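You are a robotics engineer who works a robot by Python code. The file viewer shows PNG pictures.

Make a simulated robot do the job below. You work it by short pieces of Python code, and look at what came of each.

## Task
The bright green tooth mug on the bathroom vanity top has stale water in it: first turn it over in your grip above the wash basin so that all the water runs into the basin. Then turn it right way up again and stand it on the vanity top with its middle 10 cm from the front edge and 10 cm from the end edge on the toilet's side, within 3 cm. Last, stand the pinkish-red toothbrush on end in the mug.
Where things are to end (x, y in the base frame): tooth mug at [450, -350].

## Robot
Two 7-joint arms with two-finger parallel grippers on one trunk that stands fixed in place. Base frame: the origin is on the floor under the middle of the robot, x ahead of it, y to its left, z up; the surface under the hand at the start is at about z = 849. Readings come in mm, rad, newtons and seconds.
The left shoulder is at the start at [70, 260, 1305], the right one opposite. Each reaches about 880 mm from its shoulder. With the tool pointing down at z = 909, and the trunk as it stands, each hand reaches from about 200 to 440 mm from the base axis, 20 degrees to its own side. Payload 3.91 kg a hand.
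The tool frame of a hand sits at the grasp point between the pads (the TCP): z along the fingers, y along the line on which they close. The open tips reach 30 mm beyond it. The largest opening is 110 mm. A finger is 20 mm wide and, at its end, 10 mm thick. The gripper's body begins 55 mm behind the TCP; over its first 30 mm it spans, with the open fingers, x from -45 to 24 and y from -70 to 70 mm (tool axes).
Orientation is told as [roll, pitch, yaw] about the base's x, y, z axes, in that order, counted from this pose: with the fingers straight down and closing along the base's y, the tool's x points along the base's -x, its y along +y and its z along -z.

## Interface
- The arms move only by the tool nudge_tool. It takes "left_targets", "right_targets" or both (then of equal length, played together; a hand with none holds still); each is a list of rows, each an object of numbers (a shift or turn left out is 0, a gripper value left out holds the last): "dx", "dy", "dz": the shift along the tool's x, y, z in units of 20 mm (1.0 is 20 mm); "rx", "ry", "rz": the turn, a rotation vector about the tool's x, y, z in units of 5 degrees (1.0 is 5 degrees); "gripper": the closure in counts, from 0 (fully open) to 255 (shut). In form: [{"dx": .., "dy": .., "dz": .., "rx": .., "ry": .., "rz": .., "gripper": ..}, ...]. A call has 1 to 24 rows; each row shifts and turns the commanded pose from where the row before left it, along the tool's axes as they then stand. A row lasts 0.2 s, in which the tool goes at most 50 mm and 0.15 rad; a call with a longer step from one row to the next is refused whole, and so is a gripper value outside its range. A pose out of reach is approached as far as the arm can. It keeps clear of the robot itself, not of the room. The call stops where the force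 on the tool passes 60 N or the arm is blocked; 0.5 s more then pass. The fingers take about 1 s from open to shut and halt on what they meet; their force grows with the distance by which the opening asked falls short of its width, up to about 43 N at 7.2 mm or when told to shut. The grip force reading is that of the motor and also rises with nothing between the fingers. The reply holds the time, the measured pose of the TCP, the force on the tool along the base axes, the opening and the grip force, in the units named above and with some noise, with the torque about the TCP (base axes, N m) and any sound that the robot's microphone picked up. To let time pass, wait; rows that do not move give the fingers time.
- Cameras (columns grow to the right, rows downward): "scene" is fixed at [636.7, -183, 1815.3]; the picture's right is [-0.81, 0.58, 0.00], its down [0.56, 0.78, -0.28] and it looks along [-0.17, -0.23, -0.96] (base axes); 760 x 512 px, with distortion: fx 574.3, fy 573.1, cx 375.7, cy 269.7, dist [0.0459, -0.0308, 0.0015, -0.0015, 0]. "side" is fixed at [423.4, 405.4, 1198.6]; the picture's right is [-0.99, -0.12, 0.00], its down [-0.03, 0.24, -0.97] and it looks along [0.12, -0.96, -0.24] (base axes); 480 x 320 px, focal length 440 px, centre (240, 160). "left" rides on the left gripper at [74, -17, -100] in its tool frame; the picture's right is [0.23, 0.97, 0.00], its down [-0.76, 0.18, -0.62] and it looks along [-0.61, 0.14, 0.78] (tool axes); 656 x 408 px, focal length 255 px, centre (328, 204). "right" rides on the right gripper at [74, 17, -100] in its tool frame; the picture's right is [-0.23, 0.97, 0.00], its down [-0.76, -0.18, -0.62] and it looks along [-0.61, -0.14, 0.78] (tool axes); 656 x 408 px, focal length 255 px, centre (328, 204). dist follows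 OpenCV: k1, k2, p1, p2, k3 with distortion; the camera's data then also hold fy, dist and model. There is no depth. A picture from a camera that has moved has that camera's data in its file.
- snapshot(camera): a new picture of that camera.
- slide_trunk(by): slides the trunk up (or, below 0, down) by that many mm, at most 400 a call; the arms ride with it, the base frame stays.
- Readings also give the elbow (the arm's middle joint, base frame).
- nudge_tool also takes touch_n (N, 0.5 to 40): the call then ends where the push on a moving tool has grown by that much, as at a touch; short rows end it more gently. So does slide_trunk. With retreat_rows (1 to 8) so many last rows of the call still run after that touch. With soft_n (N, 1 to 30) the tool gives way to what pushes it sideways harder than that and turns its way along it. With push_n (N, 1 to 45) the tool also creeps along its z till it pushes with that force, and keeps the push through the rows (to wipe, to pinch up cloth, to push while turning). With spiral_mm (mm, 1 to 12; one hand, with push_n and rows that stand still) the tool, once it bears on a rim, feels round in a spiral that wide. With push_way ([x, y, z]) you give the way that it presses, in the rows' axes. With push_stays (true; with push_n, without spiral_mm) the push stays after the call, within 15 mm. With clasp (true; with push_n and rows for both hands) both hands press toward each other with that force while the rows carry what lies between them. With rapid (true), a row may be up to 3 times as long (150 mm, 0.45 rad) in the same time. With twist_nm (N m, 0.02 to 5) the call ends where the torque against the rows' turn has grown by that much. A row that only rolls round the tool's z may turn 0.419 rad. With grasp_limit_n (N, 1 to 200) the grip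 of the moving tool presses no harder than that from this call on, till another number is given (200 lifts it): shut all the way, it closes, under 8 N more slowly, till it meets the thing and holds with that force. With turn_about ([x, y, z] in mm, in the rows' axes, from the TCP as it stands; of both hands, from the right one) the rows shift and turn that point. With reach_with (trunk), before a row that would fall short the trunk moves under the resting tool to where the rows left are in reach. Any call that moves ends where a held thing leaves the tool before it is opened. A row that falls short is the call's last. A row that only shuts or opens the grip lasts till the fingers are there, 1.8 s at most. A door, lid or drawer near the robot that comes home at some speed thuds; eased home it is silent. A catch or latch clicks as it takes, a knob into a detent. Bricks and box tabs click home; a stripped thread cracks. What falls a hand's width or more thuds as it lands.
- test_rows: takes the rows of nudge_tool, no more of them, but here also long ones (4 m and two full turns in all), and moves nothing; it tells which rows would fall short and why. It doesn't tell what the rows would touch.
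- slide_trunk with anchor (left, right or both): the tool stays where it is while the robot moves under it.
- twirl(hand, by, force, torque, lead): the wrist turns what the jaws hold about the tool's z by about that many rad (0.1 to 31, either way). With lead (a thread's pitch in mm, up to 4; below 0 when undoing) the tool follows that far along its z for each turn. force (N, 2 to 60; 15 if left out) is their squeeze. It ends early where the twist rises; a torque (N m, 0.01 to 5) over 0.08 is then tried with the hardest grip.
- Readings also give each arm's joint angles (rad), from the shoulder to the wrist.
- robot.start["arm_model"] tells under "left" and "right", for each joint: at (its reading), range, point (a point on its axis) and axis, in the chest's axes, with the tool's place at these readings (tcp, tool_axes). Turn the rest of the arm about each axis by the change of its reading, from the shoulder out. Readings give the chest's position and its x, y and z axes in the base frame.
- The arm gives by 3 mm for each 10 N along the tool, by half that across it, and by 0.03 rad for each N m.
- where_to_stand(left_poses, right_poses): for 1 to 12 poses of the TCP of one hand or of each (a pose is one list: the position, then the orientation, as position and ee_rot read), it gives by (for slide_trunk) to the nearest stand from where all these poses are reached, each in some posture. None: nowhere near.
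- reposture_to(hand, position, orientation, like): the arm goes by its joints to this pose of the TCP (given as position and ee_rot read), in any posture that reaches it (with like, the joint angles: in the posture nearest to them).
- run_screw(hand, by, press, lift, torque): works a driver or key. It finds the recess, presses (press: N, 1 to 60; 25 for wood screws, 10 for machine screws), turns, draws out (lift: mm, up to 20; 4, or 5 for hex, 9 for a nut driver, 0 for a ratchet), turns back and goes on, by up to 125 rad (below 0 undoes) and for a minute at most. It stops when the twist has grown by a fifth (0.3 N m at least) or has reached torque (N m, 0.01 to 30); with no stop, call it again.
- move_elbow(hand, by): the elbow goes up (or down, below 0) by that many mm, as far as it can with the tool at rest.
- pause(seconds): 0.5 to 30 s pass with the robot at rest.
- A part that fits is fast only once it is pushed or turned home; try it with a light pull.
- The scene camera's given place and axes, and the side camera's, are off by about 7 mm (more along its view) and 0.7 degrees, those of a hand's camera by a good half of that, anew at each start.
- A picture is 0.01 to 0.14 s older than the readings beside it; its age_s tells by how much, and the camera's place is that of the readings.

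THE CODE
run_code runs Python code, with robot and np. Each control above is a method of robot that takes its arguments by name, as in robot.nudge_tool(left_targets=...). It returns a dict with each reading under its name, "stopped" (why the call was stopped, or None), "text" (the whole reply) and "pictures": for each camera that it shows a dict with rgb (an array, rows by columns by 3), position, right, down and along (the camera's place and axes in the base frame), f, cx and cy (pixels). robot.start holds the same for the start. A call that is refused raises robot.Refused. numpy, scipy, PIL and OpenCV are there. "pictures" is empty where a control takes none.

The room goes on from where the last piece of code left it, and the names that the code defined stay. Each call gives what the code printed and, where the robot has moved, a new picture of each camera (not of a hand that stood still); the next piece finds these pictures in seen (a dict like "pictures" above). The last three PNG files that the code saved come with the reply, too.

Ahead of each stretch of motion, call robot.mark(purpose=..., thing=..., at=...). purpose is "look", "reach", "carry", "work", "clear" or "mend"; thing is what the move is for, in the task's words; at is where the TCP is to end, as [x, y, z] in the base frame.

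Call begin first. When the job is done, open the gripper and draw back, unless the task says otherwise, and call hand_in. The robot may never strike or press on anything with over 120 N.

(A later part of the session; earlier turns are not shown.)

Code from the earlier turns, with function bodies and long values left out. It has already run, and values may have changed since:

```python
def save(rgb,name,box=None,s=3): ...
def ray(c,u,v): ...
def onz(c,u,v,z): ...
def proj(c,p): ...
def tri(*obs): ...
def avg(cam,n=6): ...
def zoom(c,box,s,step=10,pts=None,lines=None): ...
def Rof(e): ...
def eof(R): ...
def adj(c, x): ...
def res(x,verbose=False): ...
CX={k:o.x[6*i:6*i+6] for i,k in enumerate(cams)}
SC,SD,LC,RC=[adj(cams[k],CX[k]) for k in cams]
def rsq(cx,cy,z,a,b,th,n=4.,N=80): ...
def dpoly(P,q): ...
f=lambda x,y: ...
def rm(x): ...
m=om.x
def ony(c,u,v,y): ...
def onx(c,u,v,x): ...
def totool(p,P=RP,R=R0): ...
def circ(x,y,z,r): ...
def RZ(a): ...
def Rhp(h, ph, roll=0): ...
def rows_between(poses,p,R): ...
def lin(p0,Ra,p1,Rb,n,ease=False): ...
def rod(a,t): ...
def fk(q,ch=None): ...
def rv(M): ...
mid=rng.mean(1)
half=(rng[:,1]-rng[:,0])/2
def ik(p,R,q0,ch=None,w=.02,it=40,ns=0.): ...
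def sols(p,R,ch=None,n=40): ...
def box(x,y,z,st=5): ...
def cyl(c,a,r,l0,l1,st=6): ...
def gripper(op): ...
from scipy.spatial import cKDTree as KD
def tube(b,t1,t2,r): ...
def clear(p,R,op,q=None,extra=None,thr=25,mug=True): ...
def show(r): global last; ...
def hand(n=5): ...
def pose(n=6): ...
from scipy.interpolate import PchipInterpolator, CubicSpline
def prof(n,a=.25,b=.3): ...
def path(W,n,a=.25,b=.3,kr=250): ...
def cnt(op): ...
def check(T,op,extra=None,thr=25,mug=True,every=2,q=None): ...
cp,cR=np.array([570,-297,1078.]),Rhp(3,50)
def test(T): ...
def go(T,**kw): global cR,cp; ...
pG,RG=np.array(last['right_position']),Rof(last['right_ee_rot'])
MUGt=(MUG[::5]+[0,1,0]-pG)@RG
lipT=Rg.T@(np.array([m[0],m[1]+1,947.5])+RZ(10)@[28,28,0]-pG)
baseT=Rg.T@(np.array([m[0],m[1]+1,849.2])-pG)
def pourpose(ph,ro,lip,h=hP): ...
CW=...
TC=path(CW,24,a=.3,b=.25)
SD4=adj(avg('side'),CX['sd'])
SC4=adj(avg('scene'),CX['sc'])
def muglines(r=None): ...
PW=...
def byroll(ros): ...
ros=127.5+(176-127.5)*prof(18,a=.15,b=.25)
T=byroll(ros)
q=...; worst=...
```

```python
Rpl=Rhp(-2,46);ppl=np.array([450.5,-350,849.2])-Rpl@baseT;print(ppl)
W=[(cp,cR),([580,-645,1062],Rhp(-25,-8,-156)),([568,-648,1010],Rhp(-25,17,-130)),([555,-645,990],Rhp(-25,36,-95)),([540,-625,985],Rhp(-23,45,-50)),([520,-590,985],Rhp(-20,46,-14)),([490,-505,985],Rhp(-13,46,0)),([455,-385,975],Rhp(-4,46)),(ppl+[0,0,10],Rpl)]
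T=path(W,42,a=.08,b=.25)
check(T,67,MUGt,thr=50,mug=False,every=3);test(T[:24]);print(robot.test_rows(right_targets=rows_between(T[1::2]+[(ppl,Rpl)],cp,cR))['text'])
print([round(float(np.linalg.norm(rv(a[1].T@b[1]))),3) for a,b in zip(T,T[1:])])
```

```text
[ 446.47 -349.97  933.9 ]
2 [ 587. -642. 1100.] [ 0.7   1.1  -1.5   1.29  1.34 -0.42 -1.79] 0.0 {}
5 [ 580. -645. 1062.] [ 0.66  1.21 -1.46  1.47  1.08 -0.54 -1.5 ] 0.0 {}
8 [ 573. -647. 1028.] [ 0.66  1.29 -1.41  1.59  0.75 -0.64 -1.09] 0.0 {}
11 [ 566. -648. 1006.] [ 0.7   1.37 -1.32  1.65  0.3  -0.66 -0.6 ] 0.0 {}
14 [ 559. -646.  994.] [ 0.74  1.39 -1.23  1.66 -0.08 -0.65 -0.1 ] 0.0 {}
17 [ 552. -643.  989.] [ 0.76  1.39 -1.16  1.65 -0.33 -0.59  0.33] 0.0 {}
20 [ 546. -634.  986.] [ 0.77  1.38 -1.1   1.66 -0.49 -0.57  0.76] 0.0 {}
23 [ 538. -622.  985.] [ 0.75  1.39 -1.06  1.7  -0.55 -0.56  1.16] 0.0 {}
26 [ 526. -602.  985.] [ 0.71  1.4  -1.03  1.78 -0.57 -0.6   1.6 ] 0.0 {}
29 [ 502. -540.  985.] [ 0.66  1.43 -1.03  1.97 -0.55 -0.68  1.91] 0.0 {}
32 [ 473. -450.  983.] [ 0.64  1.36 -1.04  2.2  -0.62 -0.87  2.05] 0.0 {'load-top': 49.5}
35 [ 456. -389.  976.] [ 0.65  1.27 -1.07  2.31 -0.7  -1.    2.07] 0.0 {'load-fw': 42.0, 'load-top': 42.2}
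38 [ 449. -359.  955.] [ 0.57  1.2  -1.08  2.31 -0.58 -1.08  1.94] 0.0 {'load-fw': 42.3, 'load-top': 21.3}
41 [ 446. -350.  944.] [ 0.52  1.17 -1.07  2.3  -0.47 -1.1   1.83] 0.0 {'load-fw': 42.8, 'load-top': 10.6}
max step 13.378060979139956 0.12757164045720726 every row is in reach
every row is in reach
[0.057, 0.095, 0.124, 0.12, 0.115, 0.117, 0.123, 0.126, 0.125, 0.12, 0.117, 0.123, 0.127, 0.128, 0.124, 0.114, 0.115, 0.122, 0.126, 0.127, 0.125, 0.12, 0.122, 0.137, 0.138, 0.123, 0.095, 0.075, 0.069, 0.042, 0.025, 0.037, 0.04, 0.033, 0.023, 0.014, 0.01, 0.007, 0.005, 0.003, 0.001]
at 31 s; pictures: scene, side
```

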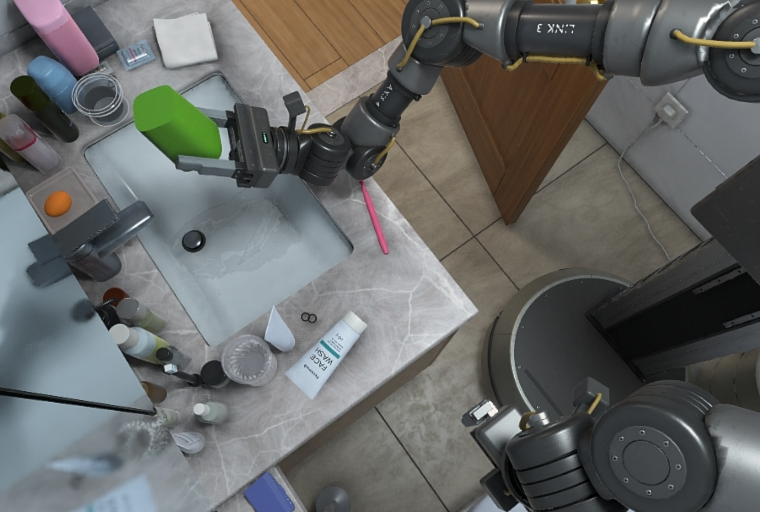

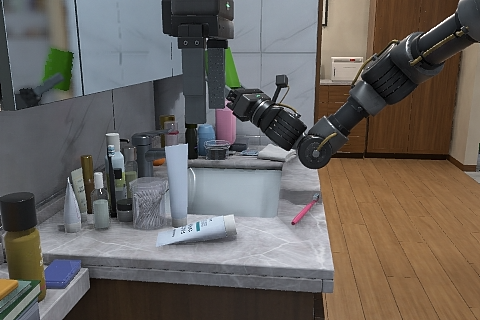

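```python
robot.mark(purpose='carry',thing='bright green tooth mug',at=[float(x) for x in ppl])
r=go(T[:24])
if not r['stopped']: r=go(T[24:])
if not r['stopped']:
    r=go(lin(cp,cR,ppl+[0,0,-2.5],Rpl,6),touch_n=2.5)
SD5=adj(avg('side',3),CX['sd']);zoom(SD5,(200,130,380,290),6,lines=muglines()+[circ(450,-350,849,30)]).save('a.png')
SC5=adj(avg('scene',3),CX['sc']);zoom(SC5,(320,220,500,380),6,lines=muglines()+[circ(450,-350,849,30)]).save('b.png')
```

```text
{'stopped': None, 'time_s': 36.0, 'right_position': [536.7, -621.7, 984.7], 'right_ee_rot': [-0.602, -0.524, 0.551], 'right_force': [-0.4, -0.7, -0.1], 'right_moment': [0.02, 0.02, 0.03], 'right_finger_gap': 66.1, 'right_finger_force': 26.3, 'right_joint angles': [0.726, 1.389, -1.03, 1.702, -0.567, -0.565, 1.159], 'right_elbow': [143.1, -627.3, 1247.7], 'chest position': [-0.8, -0.6, 1306.0]}
["right joints allow a turn about the tool's z of: [1.92, -4.189]"]
err [-0.99 -0.14 -0.3 ] [0.06 0.24 0.2 ]
{'stopped': None, 'time_s': 39.8, 'right_position': [445.8, -350.1, 942.6], 'right_ee_rot': [-0.006, -0.77, -0.03], 'right_force': [0.1, 0.4, -1.3], 'right_moment': [0.03, 0.03, 0.02], 'right_finger_gap': 66.1, 'right_finger_force': 25.8, 'right_joint angles': [0.503, 1.175, -1.054, 2.306, -0.473, -1.107, 1.819], 'right_elbow': [163.6, -601.1, 1164.5], 'chest position': [1.3, -0.5, 1304.4]}
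["right joints allow a turn about the tool's z of: [1.047, -4.887]"]
err [-0.67 -0.13 -1.3 ] [-0.25 -0.11  0.04]
{'stopped': "stopped in row 6 (right hand): the force on the tool changed by as much as was asked; the commanded pose now lies on the row's line, as far along as the tool got", 'time_s': 41.7, 'right_position': [445.2, -348.7, 931.1], 'right_ee_rot': [0.0, -0.772, -0.031], 'right_force': [0.1, -0.4, 0.9], 'right_moment': [0.04, 0.01, -0.03], 'right_finger_gap': 66.1, 'right_finger_force': 26.9, 'right_joint angles': [0.44, 1.166, -1.042, 2.281, -0.342, -1.096, 1.693], 'right_elbow': [156.8, -598.6, 1156.2], 'chest position': [1.3, -0.3, 1304.4]}
["right joints allow a turn about the tool's z of: [1.222, -4.712]", "stopped in row 6 (right hand): the force on the tool changed by as much as was asked; the commanded pose now lies on the row's line, as far along as the tool got"]
err [-1.27  1.27 -0.3 ] [-0.01 -0.23  0.22]
at 42 s; pictures: scene, right, side, a.png, b.png
```

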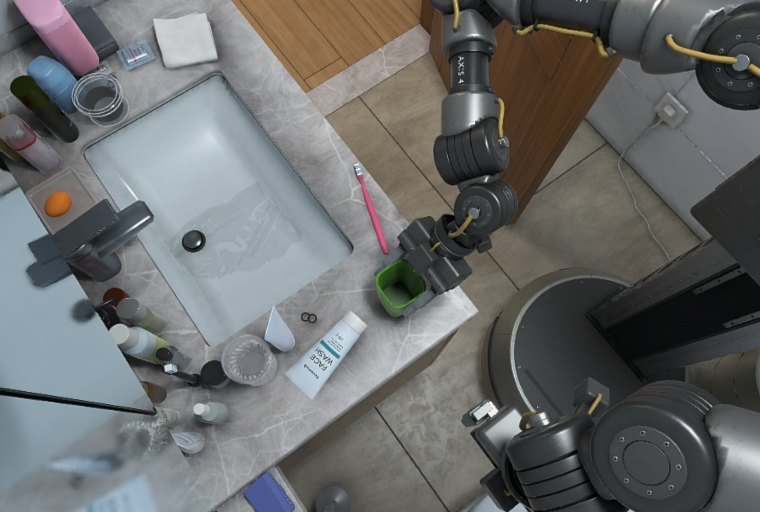

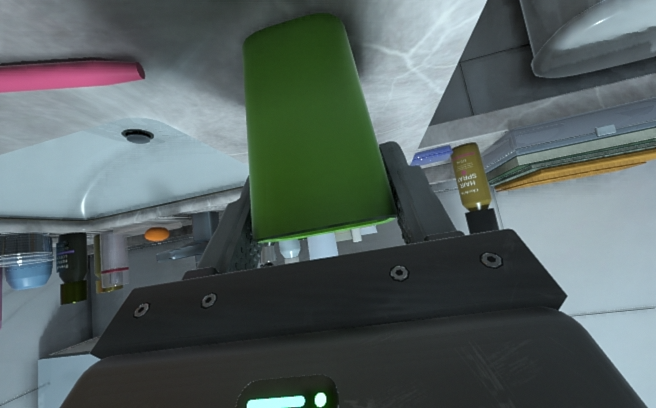

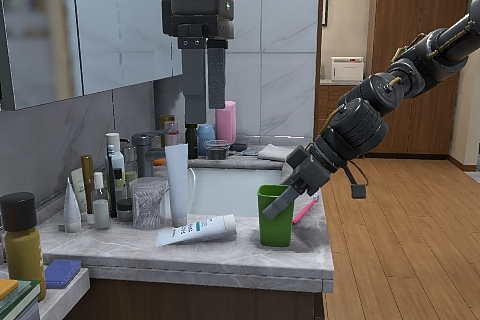

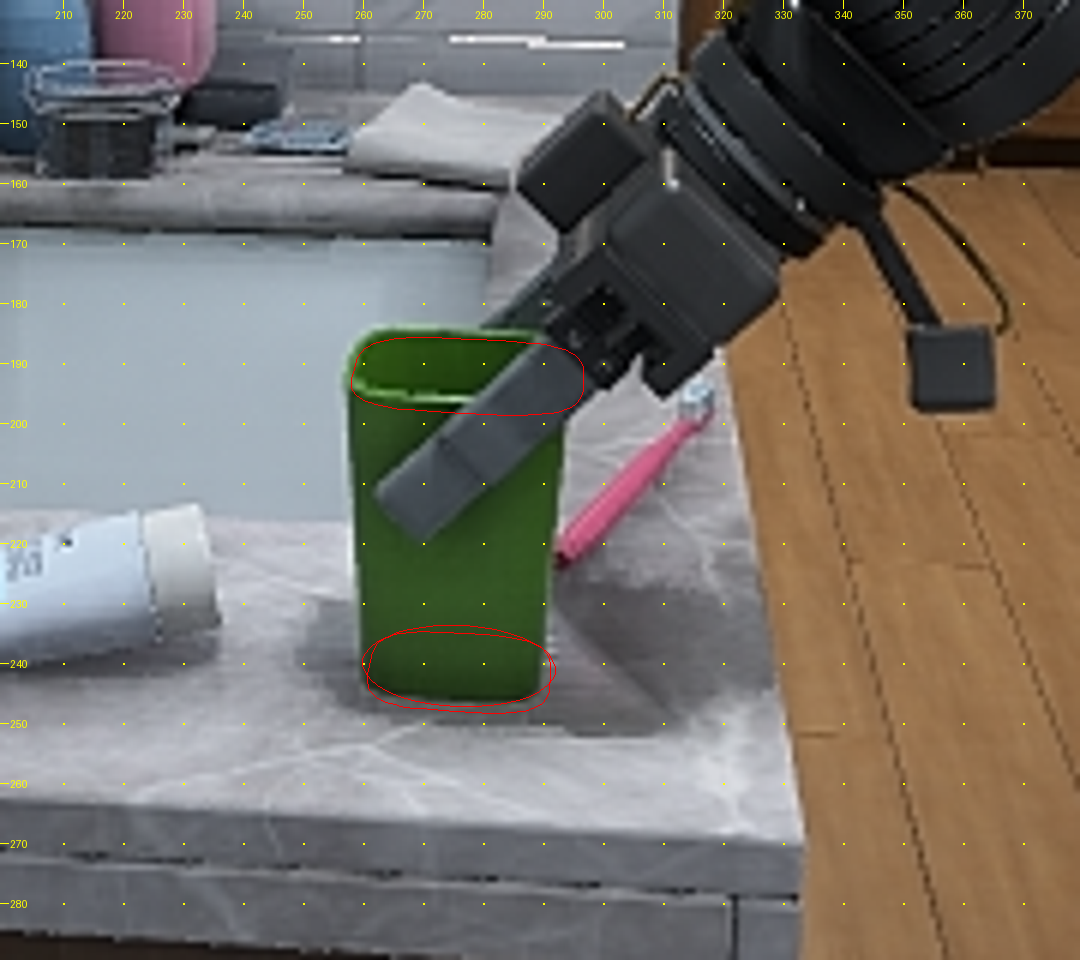

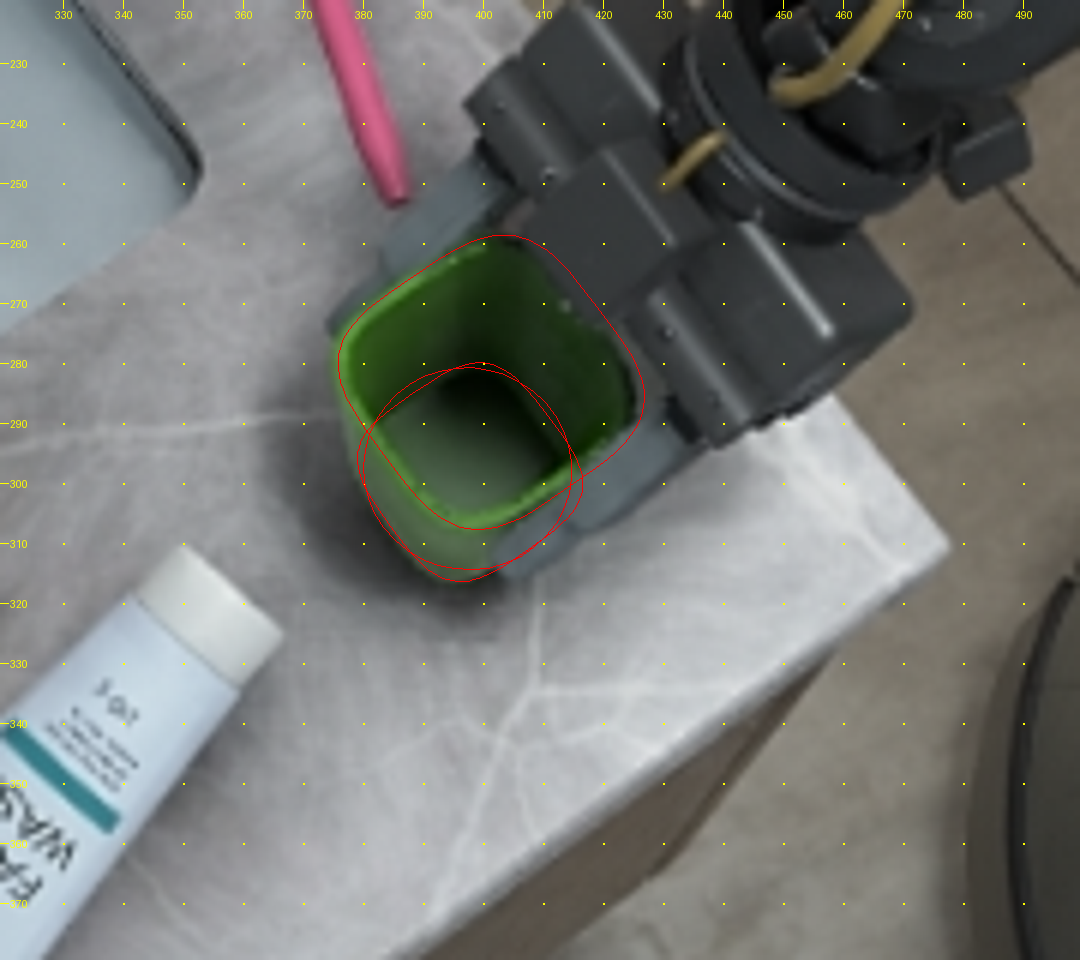

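```python
def pinkmask(c):
    a=np.asarray(c['rgb'],float);return (a[...,0]>a[...,1]*1.35)&(a[...,0]>a[...,2]*1.1)&(a[...,2]>a[...,1]*1.1)&(a[...,0]>70)
tail=np.array([419.7,-425.4,854.5]);hd=np.array([364.2,-594.7,854.5]);ax=(hd-tail)/np.linalg.norm(hd-tail);nx=np.cross([0,0,1],ax)
def brushprof(c,box,z=855):
    M=pinkmask(c);v,u=np.nonzero(M);k=(u>box[0])&(u<box[2])&(v>box[1])&(v<box[3]);X=np.array([onz(c,a,b,z) for a,b in zip(u[k],v[k])])-tail
    s,t=X@ax,X@nx;print('s range',s.min().round(1),s.max().round(1))
    print([(a,round(t[k].mean(),1),round(t[k].std()*12**.5,1)) for a in range(10,150,10) for k in [np.abs(s-a)<5] if k.any()])
brushprof(RC,(230,55,390,95));brushprof(SC,(340,150,400,260))
hb=np.degrees(np.arctan2(-ax[1],-ax[0]));print(hb)
q0=np.array(last['right_joint angles'])
def run(W,q,n=8):
    Q=[q];E=0
    for a,b in zip(W,W[1:]):
        for p,R in lin(np.array(a[0],float),a[1],b[0],b[1],n): q,e=ik(p,R,q,ns=.05);Q.append(q);E=max(E,e)
    return np.array(Q),E
for al in (10,20):
    Rb=Rhp(hb,90-al);pb=tail+ax*108+[0,0,28]
    W=[(cp,cR),(cp-cR[:,2]*60,cR),(pb+[0,0,80],Rb),(pb,Rb)];Q,E=run(W,q0);print(al,Q[-1],round(E,3))
    for h in (-47,-25,0,20,43):
        Re=Rhp(h,al+15,180);pe=np.array([450,-350,965.])
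        W2=[(pb,Rb),(pb+[0,0,80],Rb),(pe+[0,0,105],Re),(pe,Re)];Q2,E=run(W2,Q[-1],10)
        print('  ',h,Q2[20],Q2[-1],round(E,3),'margin',(half-np.abs(Q2-mid)).min(0),'rot',np.degrees(np.linalg.norm(rv(Rb.T@Re))).round(),fk(Q2[20])[2][4].round())
```

```text
s range 0.6 163.7
[(10, np.float64(0.1), np.float64(10.3)), (20, np.float64(0.1), np.float64(12.7)), (30, np.float64(0.2), np.float64(13.0)), (40, np.float64(-0.2), np.float64(12.4)), (50, np.float64(-0.2), np.float64(12.3)), (60, np.float64(0.1), np.float64(12.7)), (70, np.float64(-0.0), np.float64(12.5)), (80, np.float64(-0.1), np.float64(12.1)), (90, np.float64(0.2), np.float64(12.4)), (100, np.float64(-0.1), np.float64(11.9)), (110, np.float64(0.0), np.float64(11.2)), (120, np.float64(-0.1), np.float64(9.3)), (130, np.float64(-0.0), np.float64(7.8)), (140, np.float64(-0.2), np.float64(6.7))]
s range -0.3 156.2
[(10, np.float64(-0.6), np.float64(11.7)), (20, np.float64(-0.3), np.float64(13.2)), (30, np.float64(-0.2), np.float64(13.3)), (40, np.float64(-0.2), np.float64(13.1)), (50, np.float64(-0.6), np.float64(13.0)), (60, np.float64(-0.3), np.float64(13.0)), (70, np.float64(-0.5), np.float64(13.2)), (80, np.float64(-0.6), np.float64(12.4)), (90, np.float64(-0.3), np.float64(13.3)), (100, np.float64(-0.5), np.float64(12.5)), (110, np.float64(-0.6), np.float64(12.1)), (120, np.float64(-0.6), np.float64(10.5)), (130, np.float64(-0.2), np.float64(8.7)), (140, np.float64(-0.6), np.float64(7.6))]
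71.84979889067726
10 [ 0.7   1.33 -1.07  1.68 -1.14 -0.07  0.56] 0.0
   -47 [ 2.1  -0.09 -2.54  2.44 -1.44 -0.24  1.64] [ 1.68  0.3  -2.54  2.01 -1.44 -0.76  1.18] 0.371 margin [0.86 0.31 0.03 0.07 0.03 1.24 1.36] rot 94.0 [ 336. -125. 1268.]
   -25 [ 1.96  0.69 -2.54  2.48 -1.44 -1.25  0.75] [ 1.32  0.84 -2.25  2.3  -0.38 -1.84 -0.49] 0.279 margin [0.98 1.02 0.03 0.03 0.03 0.15 1.67] rot 107.0 [ 351. -310. 1245.]
   0 [-0.17  1.08 -0.31  2.48  0.16 -1.07 -2.18] [-0.34  0.59 -0.1   2.29  0.07 -0.8  -2.6 ] 0.083 margin [0.81 0.99 0.71 0.03 0.03 0.85 0.4 ] rot 125.0 [ 229. -420. 1121.]
   20 [ 0.48  1.49 -1.15  2.43  0.22 -0.59 -1.94] [ 0.31  1.31 -1.24  2.2   0.47 -0.45 -2.19] 0.0 margin [1.46 1.05 1.33 0.06 0.14 1.13 0.81] rot 139.0 [ 241. -469. 1163.]
   43 [ 0.68  1.55 -1.22  2.23 -0.03 -0.01 -1.93] [ 0.52  1.39 -1.32  2.03  0.16  0.04 -2.12] 0.0 margin [1.67 0.95 1.25 0.17 0.14 1.48 0.88] rot 157.0 [ 273. -516. 1183.]
20 [ 0.5   1.35 -0.88  1.61 -1.06  0.11  0.45] 0.0
   -47 [ 2.06  0.12 -2.54  2.41 -1.44 -0.39  1.46] [ 1.72  0.27 -2.54  2.11 -1.44 -0.68  1.26] 0.224 margin [0.91 0.52 0.03 0.09 0.03 1.33 1.51] rot 94.0 [ 362. -168. 1266.]
   -25 [ 2.    0.49 -2.54  2.48 -1.44 -0.96  0.94] [ 1.64  0.51 -2.54  2.25 -1.44 -1.25  0.91] 0.209 margin [0.96 0.89 0.03 0.03 0.03 0.76 1.81] rot 107.0 [ 358. -261. 1260.]
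   0 [ 1.88  1.23 -2.53  2.48  0.02 -1.1  -1.31] [ 0.63  1.19 -1.6   2.33  0.73 -1.02 -2.21] 0.052 margin [0.91 1.11 0.03 0.03 0.03 0.85 0.79] rot 125.0 [ 289. -425. 1207.]
   20 [ 0.48  1.46 -0.83  2.44 -0.37 -0.64 -1.54] [ 0.23  1.31 -0.94  2.25  0.05 -0.59 -1.97] 0.0 margin [1.38 1.1  1.63 0.07 0.27 1.32 1.03] rot 139.0 [ 273. -464. 1216.]
   43 [ 0.57  1.52 -0.89  2.26 -0.38 -0.1  -1.8 ] [ 0.4   1.38 -1.02  2.09 -0.17 -0.09 -2.05] 0.0 margin [1.55 0.98 1.55 0.22 0.27 1.71 0.95] rot 157.0 [ 294. -505. 1222.]
at 42 s; pictures: none, as the robot has not moved
```

```python
mc=np.array([451,-350.]);mth=np.radians(-2)
MUG2=np.vstack([rsq(mc[0],mc[1],z,34.3-6.3*(947.5-z)/98,34.3-6.3*(947.5-z)/98,mth,m[6],200) for z in np.linspace(849.5,947.5,40)]);MT=KD(MUG2)
al=9;Rb=Rhp(hb,90-al);gp=tail+ax*114
pb=gp-Rb@[0,0,24];pb[2]=849.2+1-(Rb@[10,0,30])[2];print(pb)
robot.mark(purpose='clear',thing='bright green tooth mug',at=[float(x) for x in cp-cR[:,2]*60])
r=go([(cp,cR,cnt(92))])
W=[(cp,cR),(cp-cR[:,2]*40+[0,0,5],cR),([398,-385,1005],Rhp(10,53)),([385,-480,985],Rhp(45,70)),(pb-Rb[:,2]*50,Rb)]
T=path(W,19,a=.2,b=.25);T=[(p,R,cnt(92) if i<7 else cnt(40)) for i,(p,R) in enumerate(T)]
check(T,92,thr=30,every=1);test(T)
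```

```text
[ 383.02 -537.3   881.39]
{'stopped': None, 'time_s': 42.5, 'right_position': [445.2, -349.0, 930.8], 'right_ee_rot': [-0.002, -0.772, -0.031], 'right_force': [-0.2, 0.0, 1.2], 'right_mean force': [0.29, -0.07, 0.24], 'right_moment': [-0.02, 0.04, -0.01], 'right_finger_gap': 92.2, 'right_finger_force': 0.0, 'right_joint angles': [0.438, 1.166, -1.04, 2.279, -0.337, -1.096, 1.689], 'right_elbow': [156.8, -598.6, 1156.2], 'chest position': [1.2, -0.4, 1304.4]}
["right joints allow a turn about the tool's z of: [1.222, -4.712]"]
err [ 0.  -0.3 -0.3] [-0.08  0.   -0.08]
0 [ 442. -349.  934.] [ 0.42  1.17 -1.04  2.29 -0.31 -1.1   1.66] 0.0 {'fing-mug': 10.6, 'body-mug': 27.4}
1 [ 435. -348.  943.] [ 0.43  1.19 -1.04  2.33 -0.35 -1.12  1.72] 0.0 {'fing-mug': 10.4}
2 [ 423. -348.  956.] [ 0.49  1.21 -1.07  2.39 -0.46 -1.15  1.84] 0.0 {'fing-mug': 10.5}
3 [ 412. -351.  976.] [ 0.66  1.25 -1.16  2.46 -0.73 -1.13  2.13] 0.0 {'fing-mug': 11.9}
4 [ 402. -370.  998.] [ 0.91  1.38 -1.33  2.48 -0.78 -0.9   2.14] 0.0 {'fing-mug': 23.7}
5 [ 397. -389. 1005.] [ 0.92  1.46 -1.29  2.45 -0.78 -0.69  2.01] 0.0 {}
6 [ 394. -405. 1004.] [ 0.93  1.51 -1.28  2.39 -0.78 -0.53  1.88] 0.0 {}
7 [ 391. -421. 1002.] [ 0.94  1.54 -1.27  2.33 -0.8  -0.39  1.76] 0.0 {}
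8 [ 389. -436.  998.] [ 0.95  1.56 -1.26  2.27 -0.84 -0.27  1.64] 0.0 {}
9 [ 388. -451.  994.] [ 0.96  1.56 -1.25  2.2  -0.89 -0.17  1.51] 0.0 {}
10 [ 386. -466.  990.] [ 0.97  1.55 -1.24  2.13 -0.95 -0.09  1.39] 0.0 {}
11 [ 385. -480.  985.] [ 0.97  1.53 -1.23  2.06 -1.02 -0.04  1.26] 0.0 {}
12 [ 384. -495.  978.] [ 0.98  1.51 -1.23  1.99 -1.08 -0.    1.13] 0.0 {}
13 [ 383. -509.  967.] [ 0.98  1.49 -1.24  1.92 -1.13  0.01  0.99] 0.0 {}
14 [ 382. -522.  955.] [ 0.98  1.46 -1.25  1.86 -1.16  0.02  0.85] 0.0 {}
15 [ 381. -532.  945.] [ 0.98  1.44 -1.26  1.81 -1.18  0.01  0.75] 0.0 {}
16 [ 381. -539.  937.] [ 0.98  1.43 -1.27  1.77 -1.19 -0.    0.67] 0.0 {}
17 [ 381. -543.  932.] [ 0.98  1.42 -1.28  1.75 -1.19 -0.01  0.62] 0.0 {}
18 [ 381. -545.  931.] [ 0.98  1.41 -1.29  1.74 -1.2  -0.01  0.61] 0.0 {}
max step 30.938515746529855 0.12450745474016557 every row is in reach
at 43 s; pictures: scene, right, side
```

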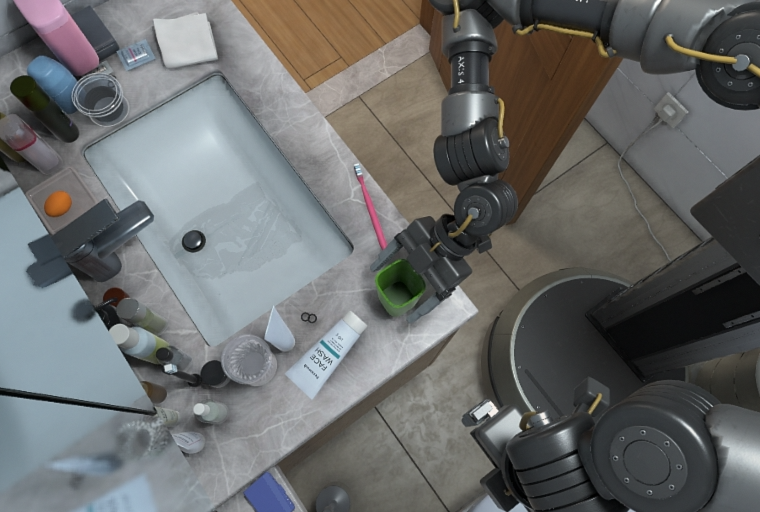

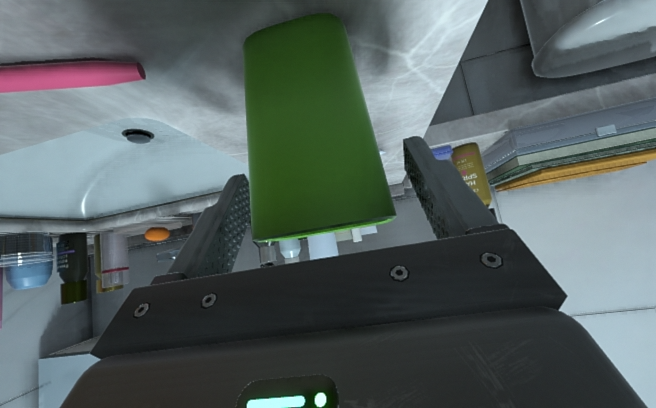

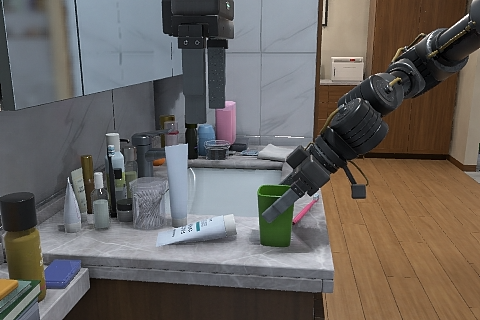

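```python
W=[(cp,cR),([428,-349,972],Rhp(-1,48)),([415,-385,1005],Rhp(10,55)),([392,-480,985],Rhp(45,70)),(pb-Rb[:,2]*35,Rb)]
T=path(W,19,a=.2,b=.25);T=[(p,R,cnt(92) if i<7 else cnt(40)) for i,(p,R) in enumerate(T)]
check(T[:8],92,thr=30,every=1);test(T)
robot.mark(purpose='reach',thing='pinkish-red toothbrush',at=[float(x) for x in pb])
r=go(T)
H6=hand();SD6=adj(avg('side'),CX['sd']);SC6=adj(avg('scene'),CX['sc'])
def fingl(r=None):
    r=r or last;pm,Rm=np.array(r['right_position']),Rof(r['right_ee_rot']);h=r['right_finger_gap']/2
    return [np.array([[10,s*h,-40],[10,s*h,30],[-10,s*h,30],[-10,s*h,-40]])@Rm.T+pm for s in(1,-1)]
L=fingl()+[np.array([tail,hd]),np.array([gp-nx*10,gp+nx*10]),rsq(*mc,947.5,34.3,34.3,mth,m[6])]
zoom(H6,(180,0,460,300),4,lines=L).save('a.png');zoom(SD6,(230,120,370,260),7,lines=L).save('b.png');zoom(SC6,(320,140,480,340),6,lines=L).save('c.png')
brushprof(H6,(200,0,450,280))
```

```text
0 [ 444. -349.  935.] [ 0.43  1.17 -1.04  2.29 -0.33 -1.1   1.69] 0.0 {'fing-mug': 10.7, 'body-mug': 27.3}
1 [ 439. -349.  946.] [ 0.49  1.18 -1.05  2.32 -0.48 -1.11  1.83] 0.0 {'fing-mug': 10.8}
2 [ 432. -349.  962.] [ 0.64  1.19 -1.11  2.38 -0.78 -1.1   2.13] 0.0 {'fing-mug': 11.0}
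3 [ 425. -352.  981.] [ 0.82  1.19 -1.18  2.44 -1.07 -1.03  2.41] 0.0 {'fing-mug': 10.7}
4 [ 419. -371. 1000.] [ 0.84  1.31 -1.12  2.44 -1.03 -0.81  2.27] 0.0 {'fing-mug': 22.4}
5 [ 414. -390. 1005.] [ 0.83  1.4  -1.09  2.4  -0.96 -0.63  2.09] 0.0 {'fing-mug': 27.3}
6 [ 409. -406. 1004.] [ 0.82  1.45 -1.08  2.35 -0.91 -0.49  1.93] 0.0 {'fing-mug': 29.1}
7 [ 405. -422. 1002.] [ 0.81  1.49 -1.08  2.29 -0.9  -0.36  1.79] 0.0 {}
max step 27.553115917224122 0.11765251170854664 every row is in reach
{'stopped': None, 'time_s': 46.7, 'right_position': [381.3, -544.6, 918.1], 'right_ee_rot': [0.003, -0.155, 1.249], 'right_force': [-0.3, -0.1, 0.1], 'right_moment': [0.0, 0.01, -0.03], 'right_finger_gap': 40.1, 'right_finger_force': 0.0, 'right_joint angles': [0.81, 1.388, -1.107, 1.717, -1.218, -0.037, 0.586], 'right_elbow': [147.8, -625.9, 1248.4], 'chest position': [1.4, -0.5, 1304.4]}
["right joints allow a turn about the tool's z of: [2.443, -3.491]"]
err [-0.01 -2.1   2.14] [-0.06  0.2  -0.26]
s range -1.4 182.4
[(10, np.float64(-0.3), np.float64(9.8)), (20, np.float64(-0.5), np.float64(11.9)), (30, np.float64(-0.4), np.float64(12.2)), (40, np.float64(-0.5), np.float64(11.9)), (50, np.float64(-0.3), np.float64(11.9)), (60, np.float64(-0.4), np.float64(11.9)), (70, np.float64(-0.3), np.float64(12.1)), (80, np.float64(-0.4), np.float64(11.8)), (90, np.float64(-0.4), np.float64(11.8)), (100, np.float64(-0.4), np.float64(11.6)), (110, np.float64(-0.4), np.float64(11.3)), (120, np.float64(-0.4), np.float64(9.8)), (130, np.float64(-0.4), np.float64(8.1)), (140, np.float64(-0.5), np.float64(6.5))]
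at 47 s; pictures: scene, right, side, a.png, b.png, c.png
```

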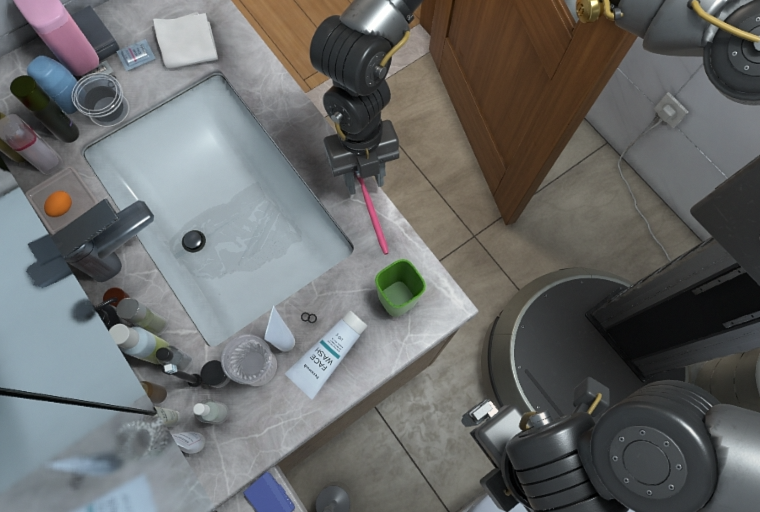

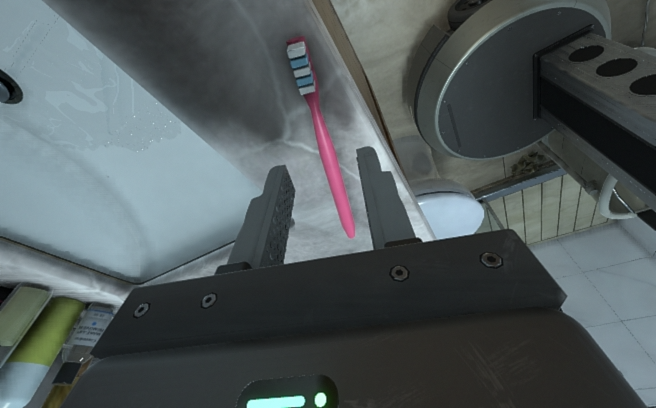

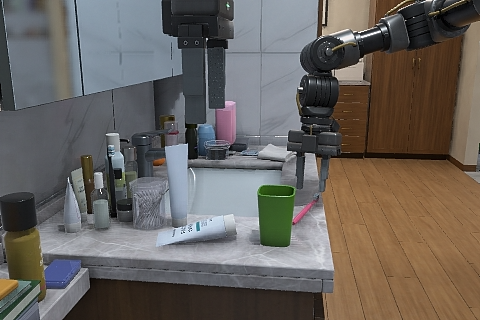

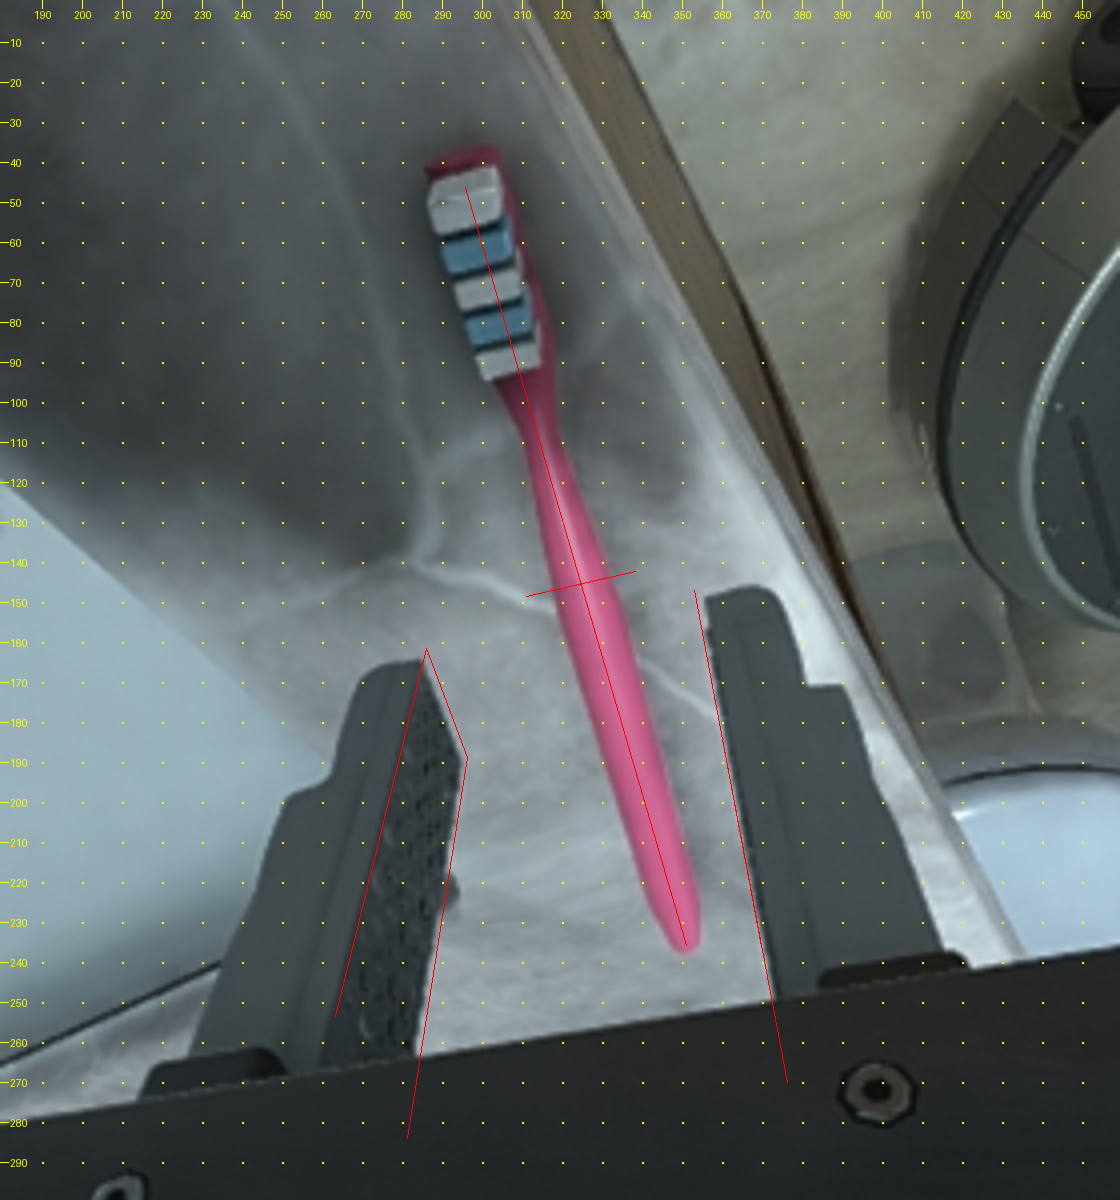

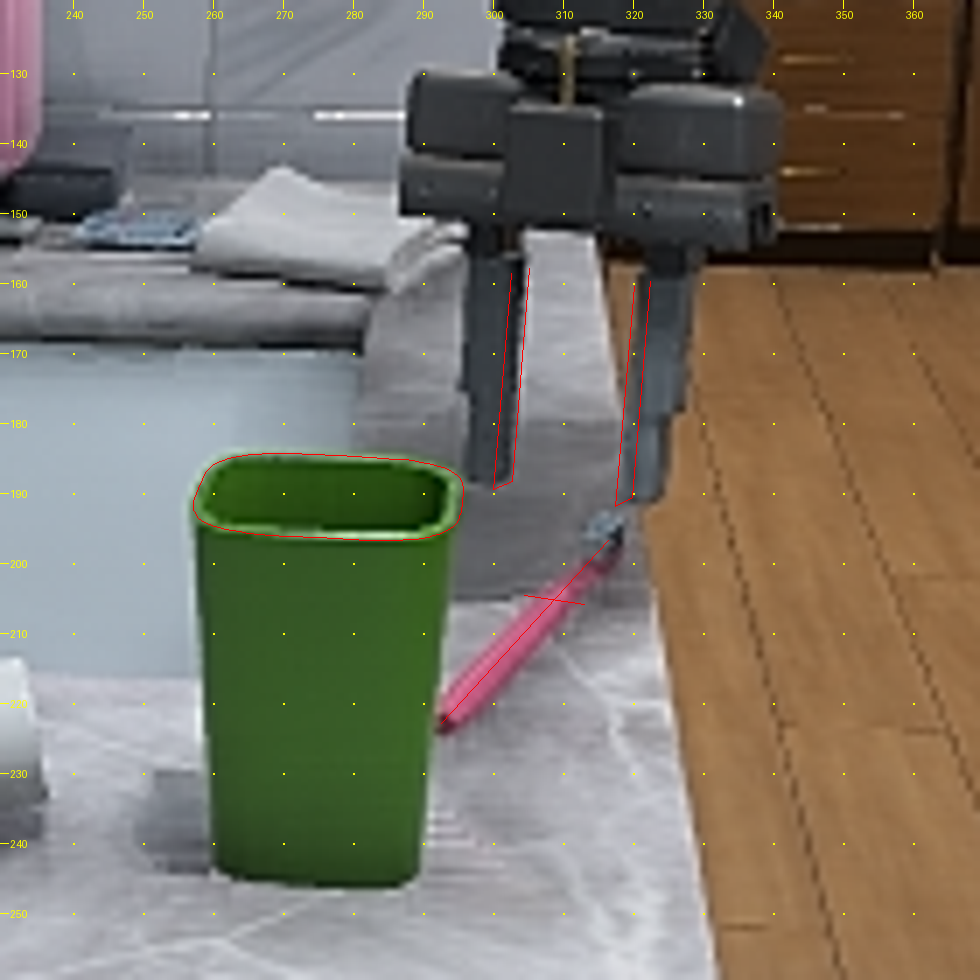

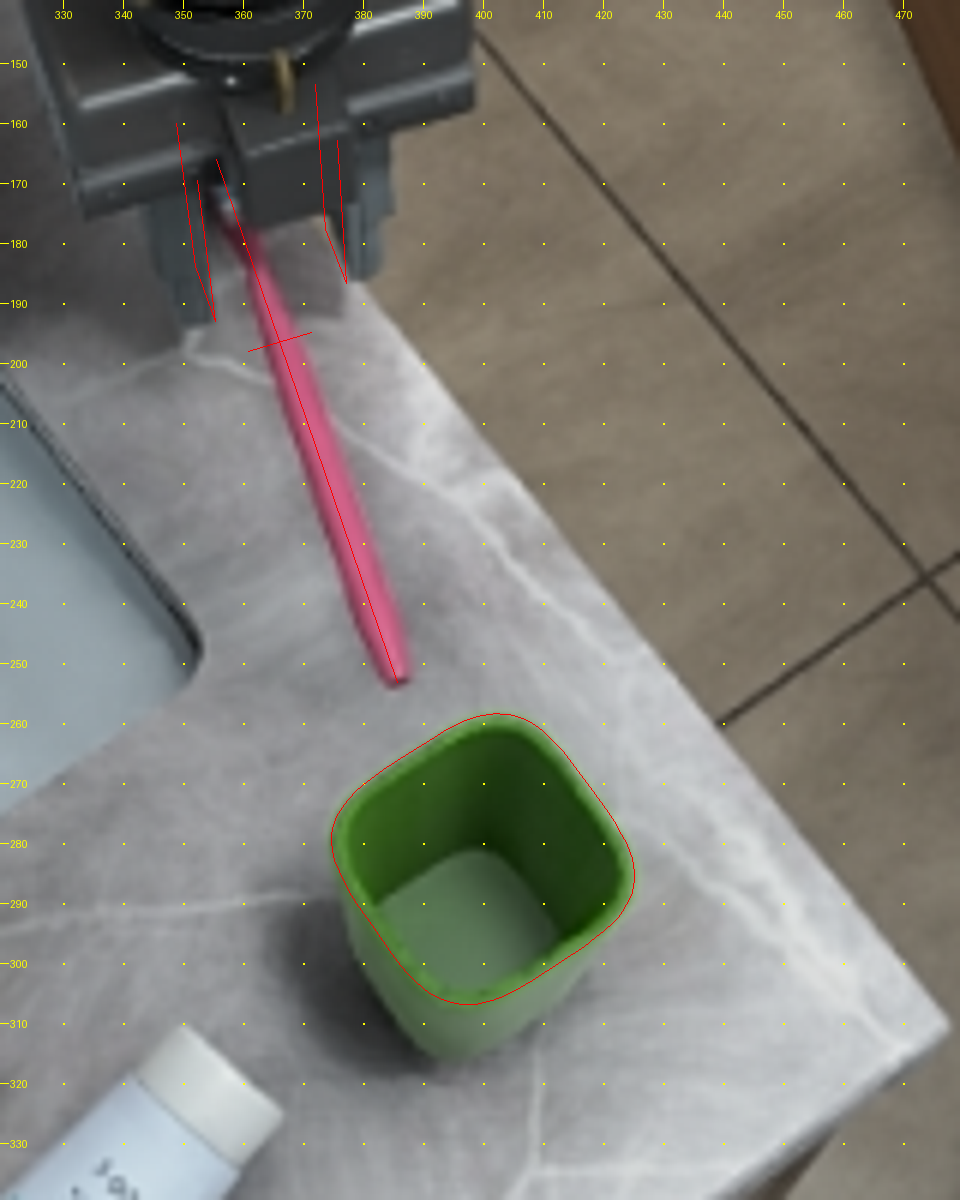

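```python
cp,cR=np.array(last['right_position'])+[0,.3,.2],Rof(last['right_ee_rot'])
pb2=pb.copy();pb2[2]=880.0;pb2-=nx*.3
r=go(path([(cp,cR),(pb2,Rb)],9,a=.1,b=.45),touch_n=2.5)
if r['stopped']: r=go([(cp+[0,0,.8],cR)])
r=go([(cp,cR,255)],grasp_limit_n=18)
H7=hand();SD7=adj(avg('side'),CX['sd'])
L=fingl()+[np.array([tail,hd])]
zoom(H7,(200,0,460,300),4,lines=L).save('a.png');zoom(SD7,(270,150,350,240),10).save('b.png')
```

```text
{'stopped': None, 'time_s': 49.4, 'right_position': [383.6, -536.0, 880.6], 'right_ee_rot': [0.002, -0.153, 1.257], 'right_force': [0.6, 0.5, 0.8], 'right_moment': [0.0, 0.0, 0.02], 'right_finger_gap': 40.0, 'right_finger_force': 0.1, 'right_joint angles': [0.749, 1.335, -1.134, 1.667, -1.134, -0.075, 0.555], 'right_elbow': [159.4, -621.0, 1227.9], 'chest position': [1.1, -0.5, 1304.4]}
["right joints allow a turn about the tool's z of: [2.443, -3.491]"]
err [0.87 1.2  0.6 ] [-0.19  0.18  0.19]
{'stopped': None, 'time_s': 51.5, 'right_position': [383.0, -536.4, 878.8], 'right_ee_rot': [0.0, -0.155, 1.258], 'right_force': [1.6, -0.5, 1.0], 'right_mean force': [0.37, 0.1, 0.66], 'right_moment': [-0.01, 0.01, -0.03], 'right_finger_gap': 11.3, 'right_finger_force': 17.6, 'right_joint angles': [0.749, 1.337, -1.134, 1.665, -1.131, -0.073, 0.552], 'right_elbow': [157.4, -622.2, 1229.4], 'chest position': [1.3, -0.5, 1304.4]}
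["right joints allow a turn about the tool's z of: [2.443, -3.491]"]
err [ 0.27  0.8  -1.2 ] [-0.11  0.04  0.23]
at 51 s; pictures: scene, right, side, a.png, b.png
```

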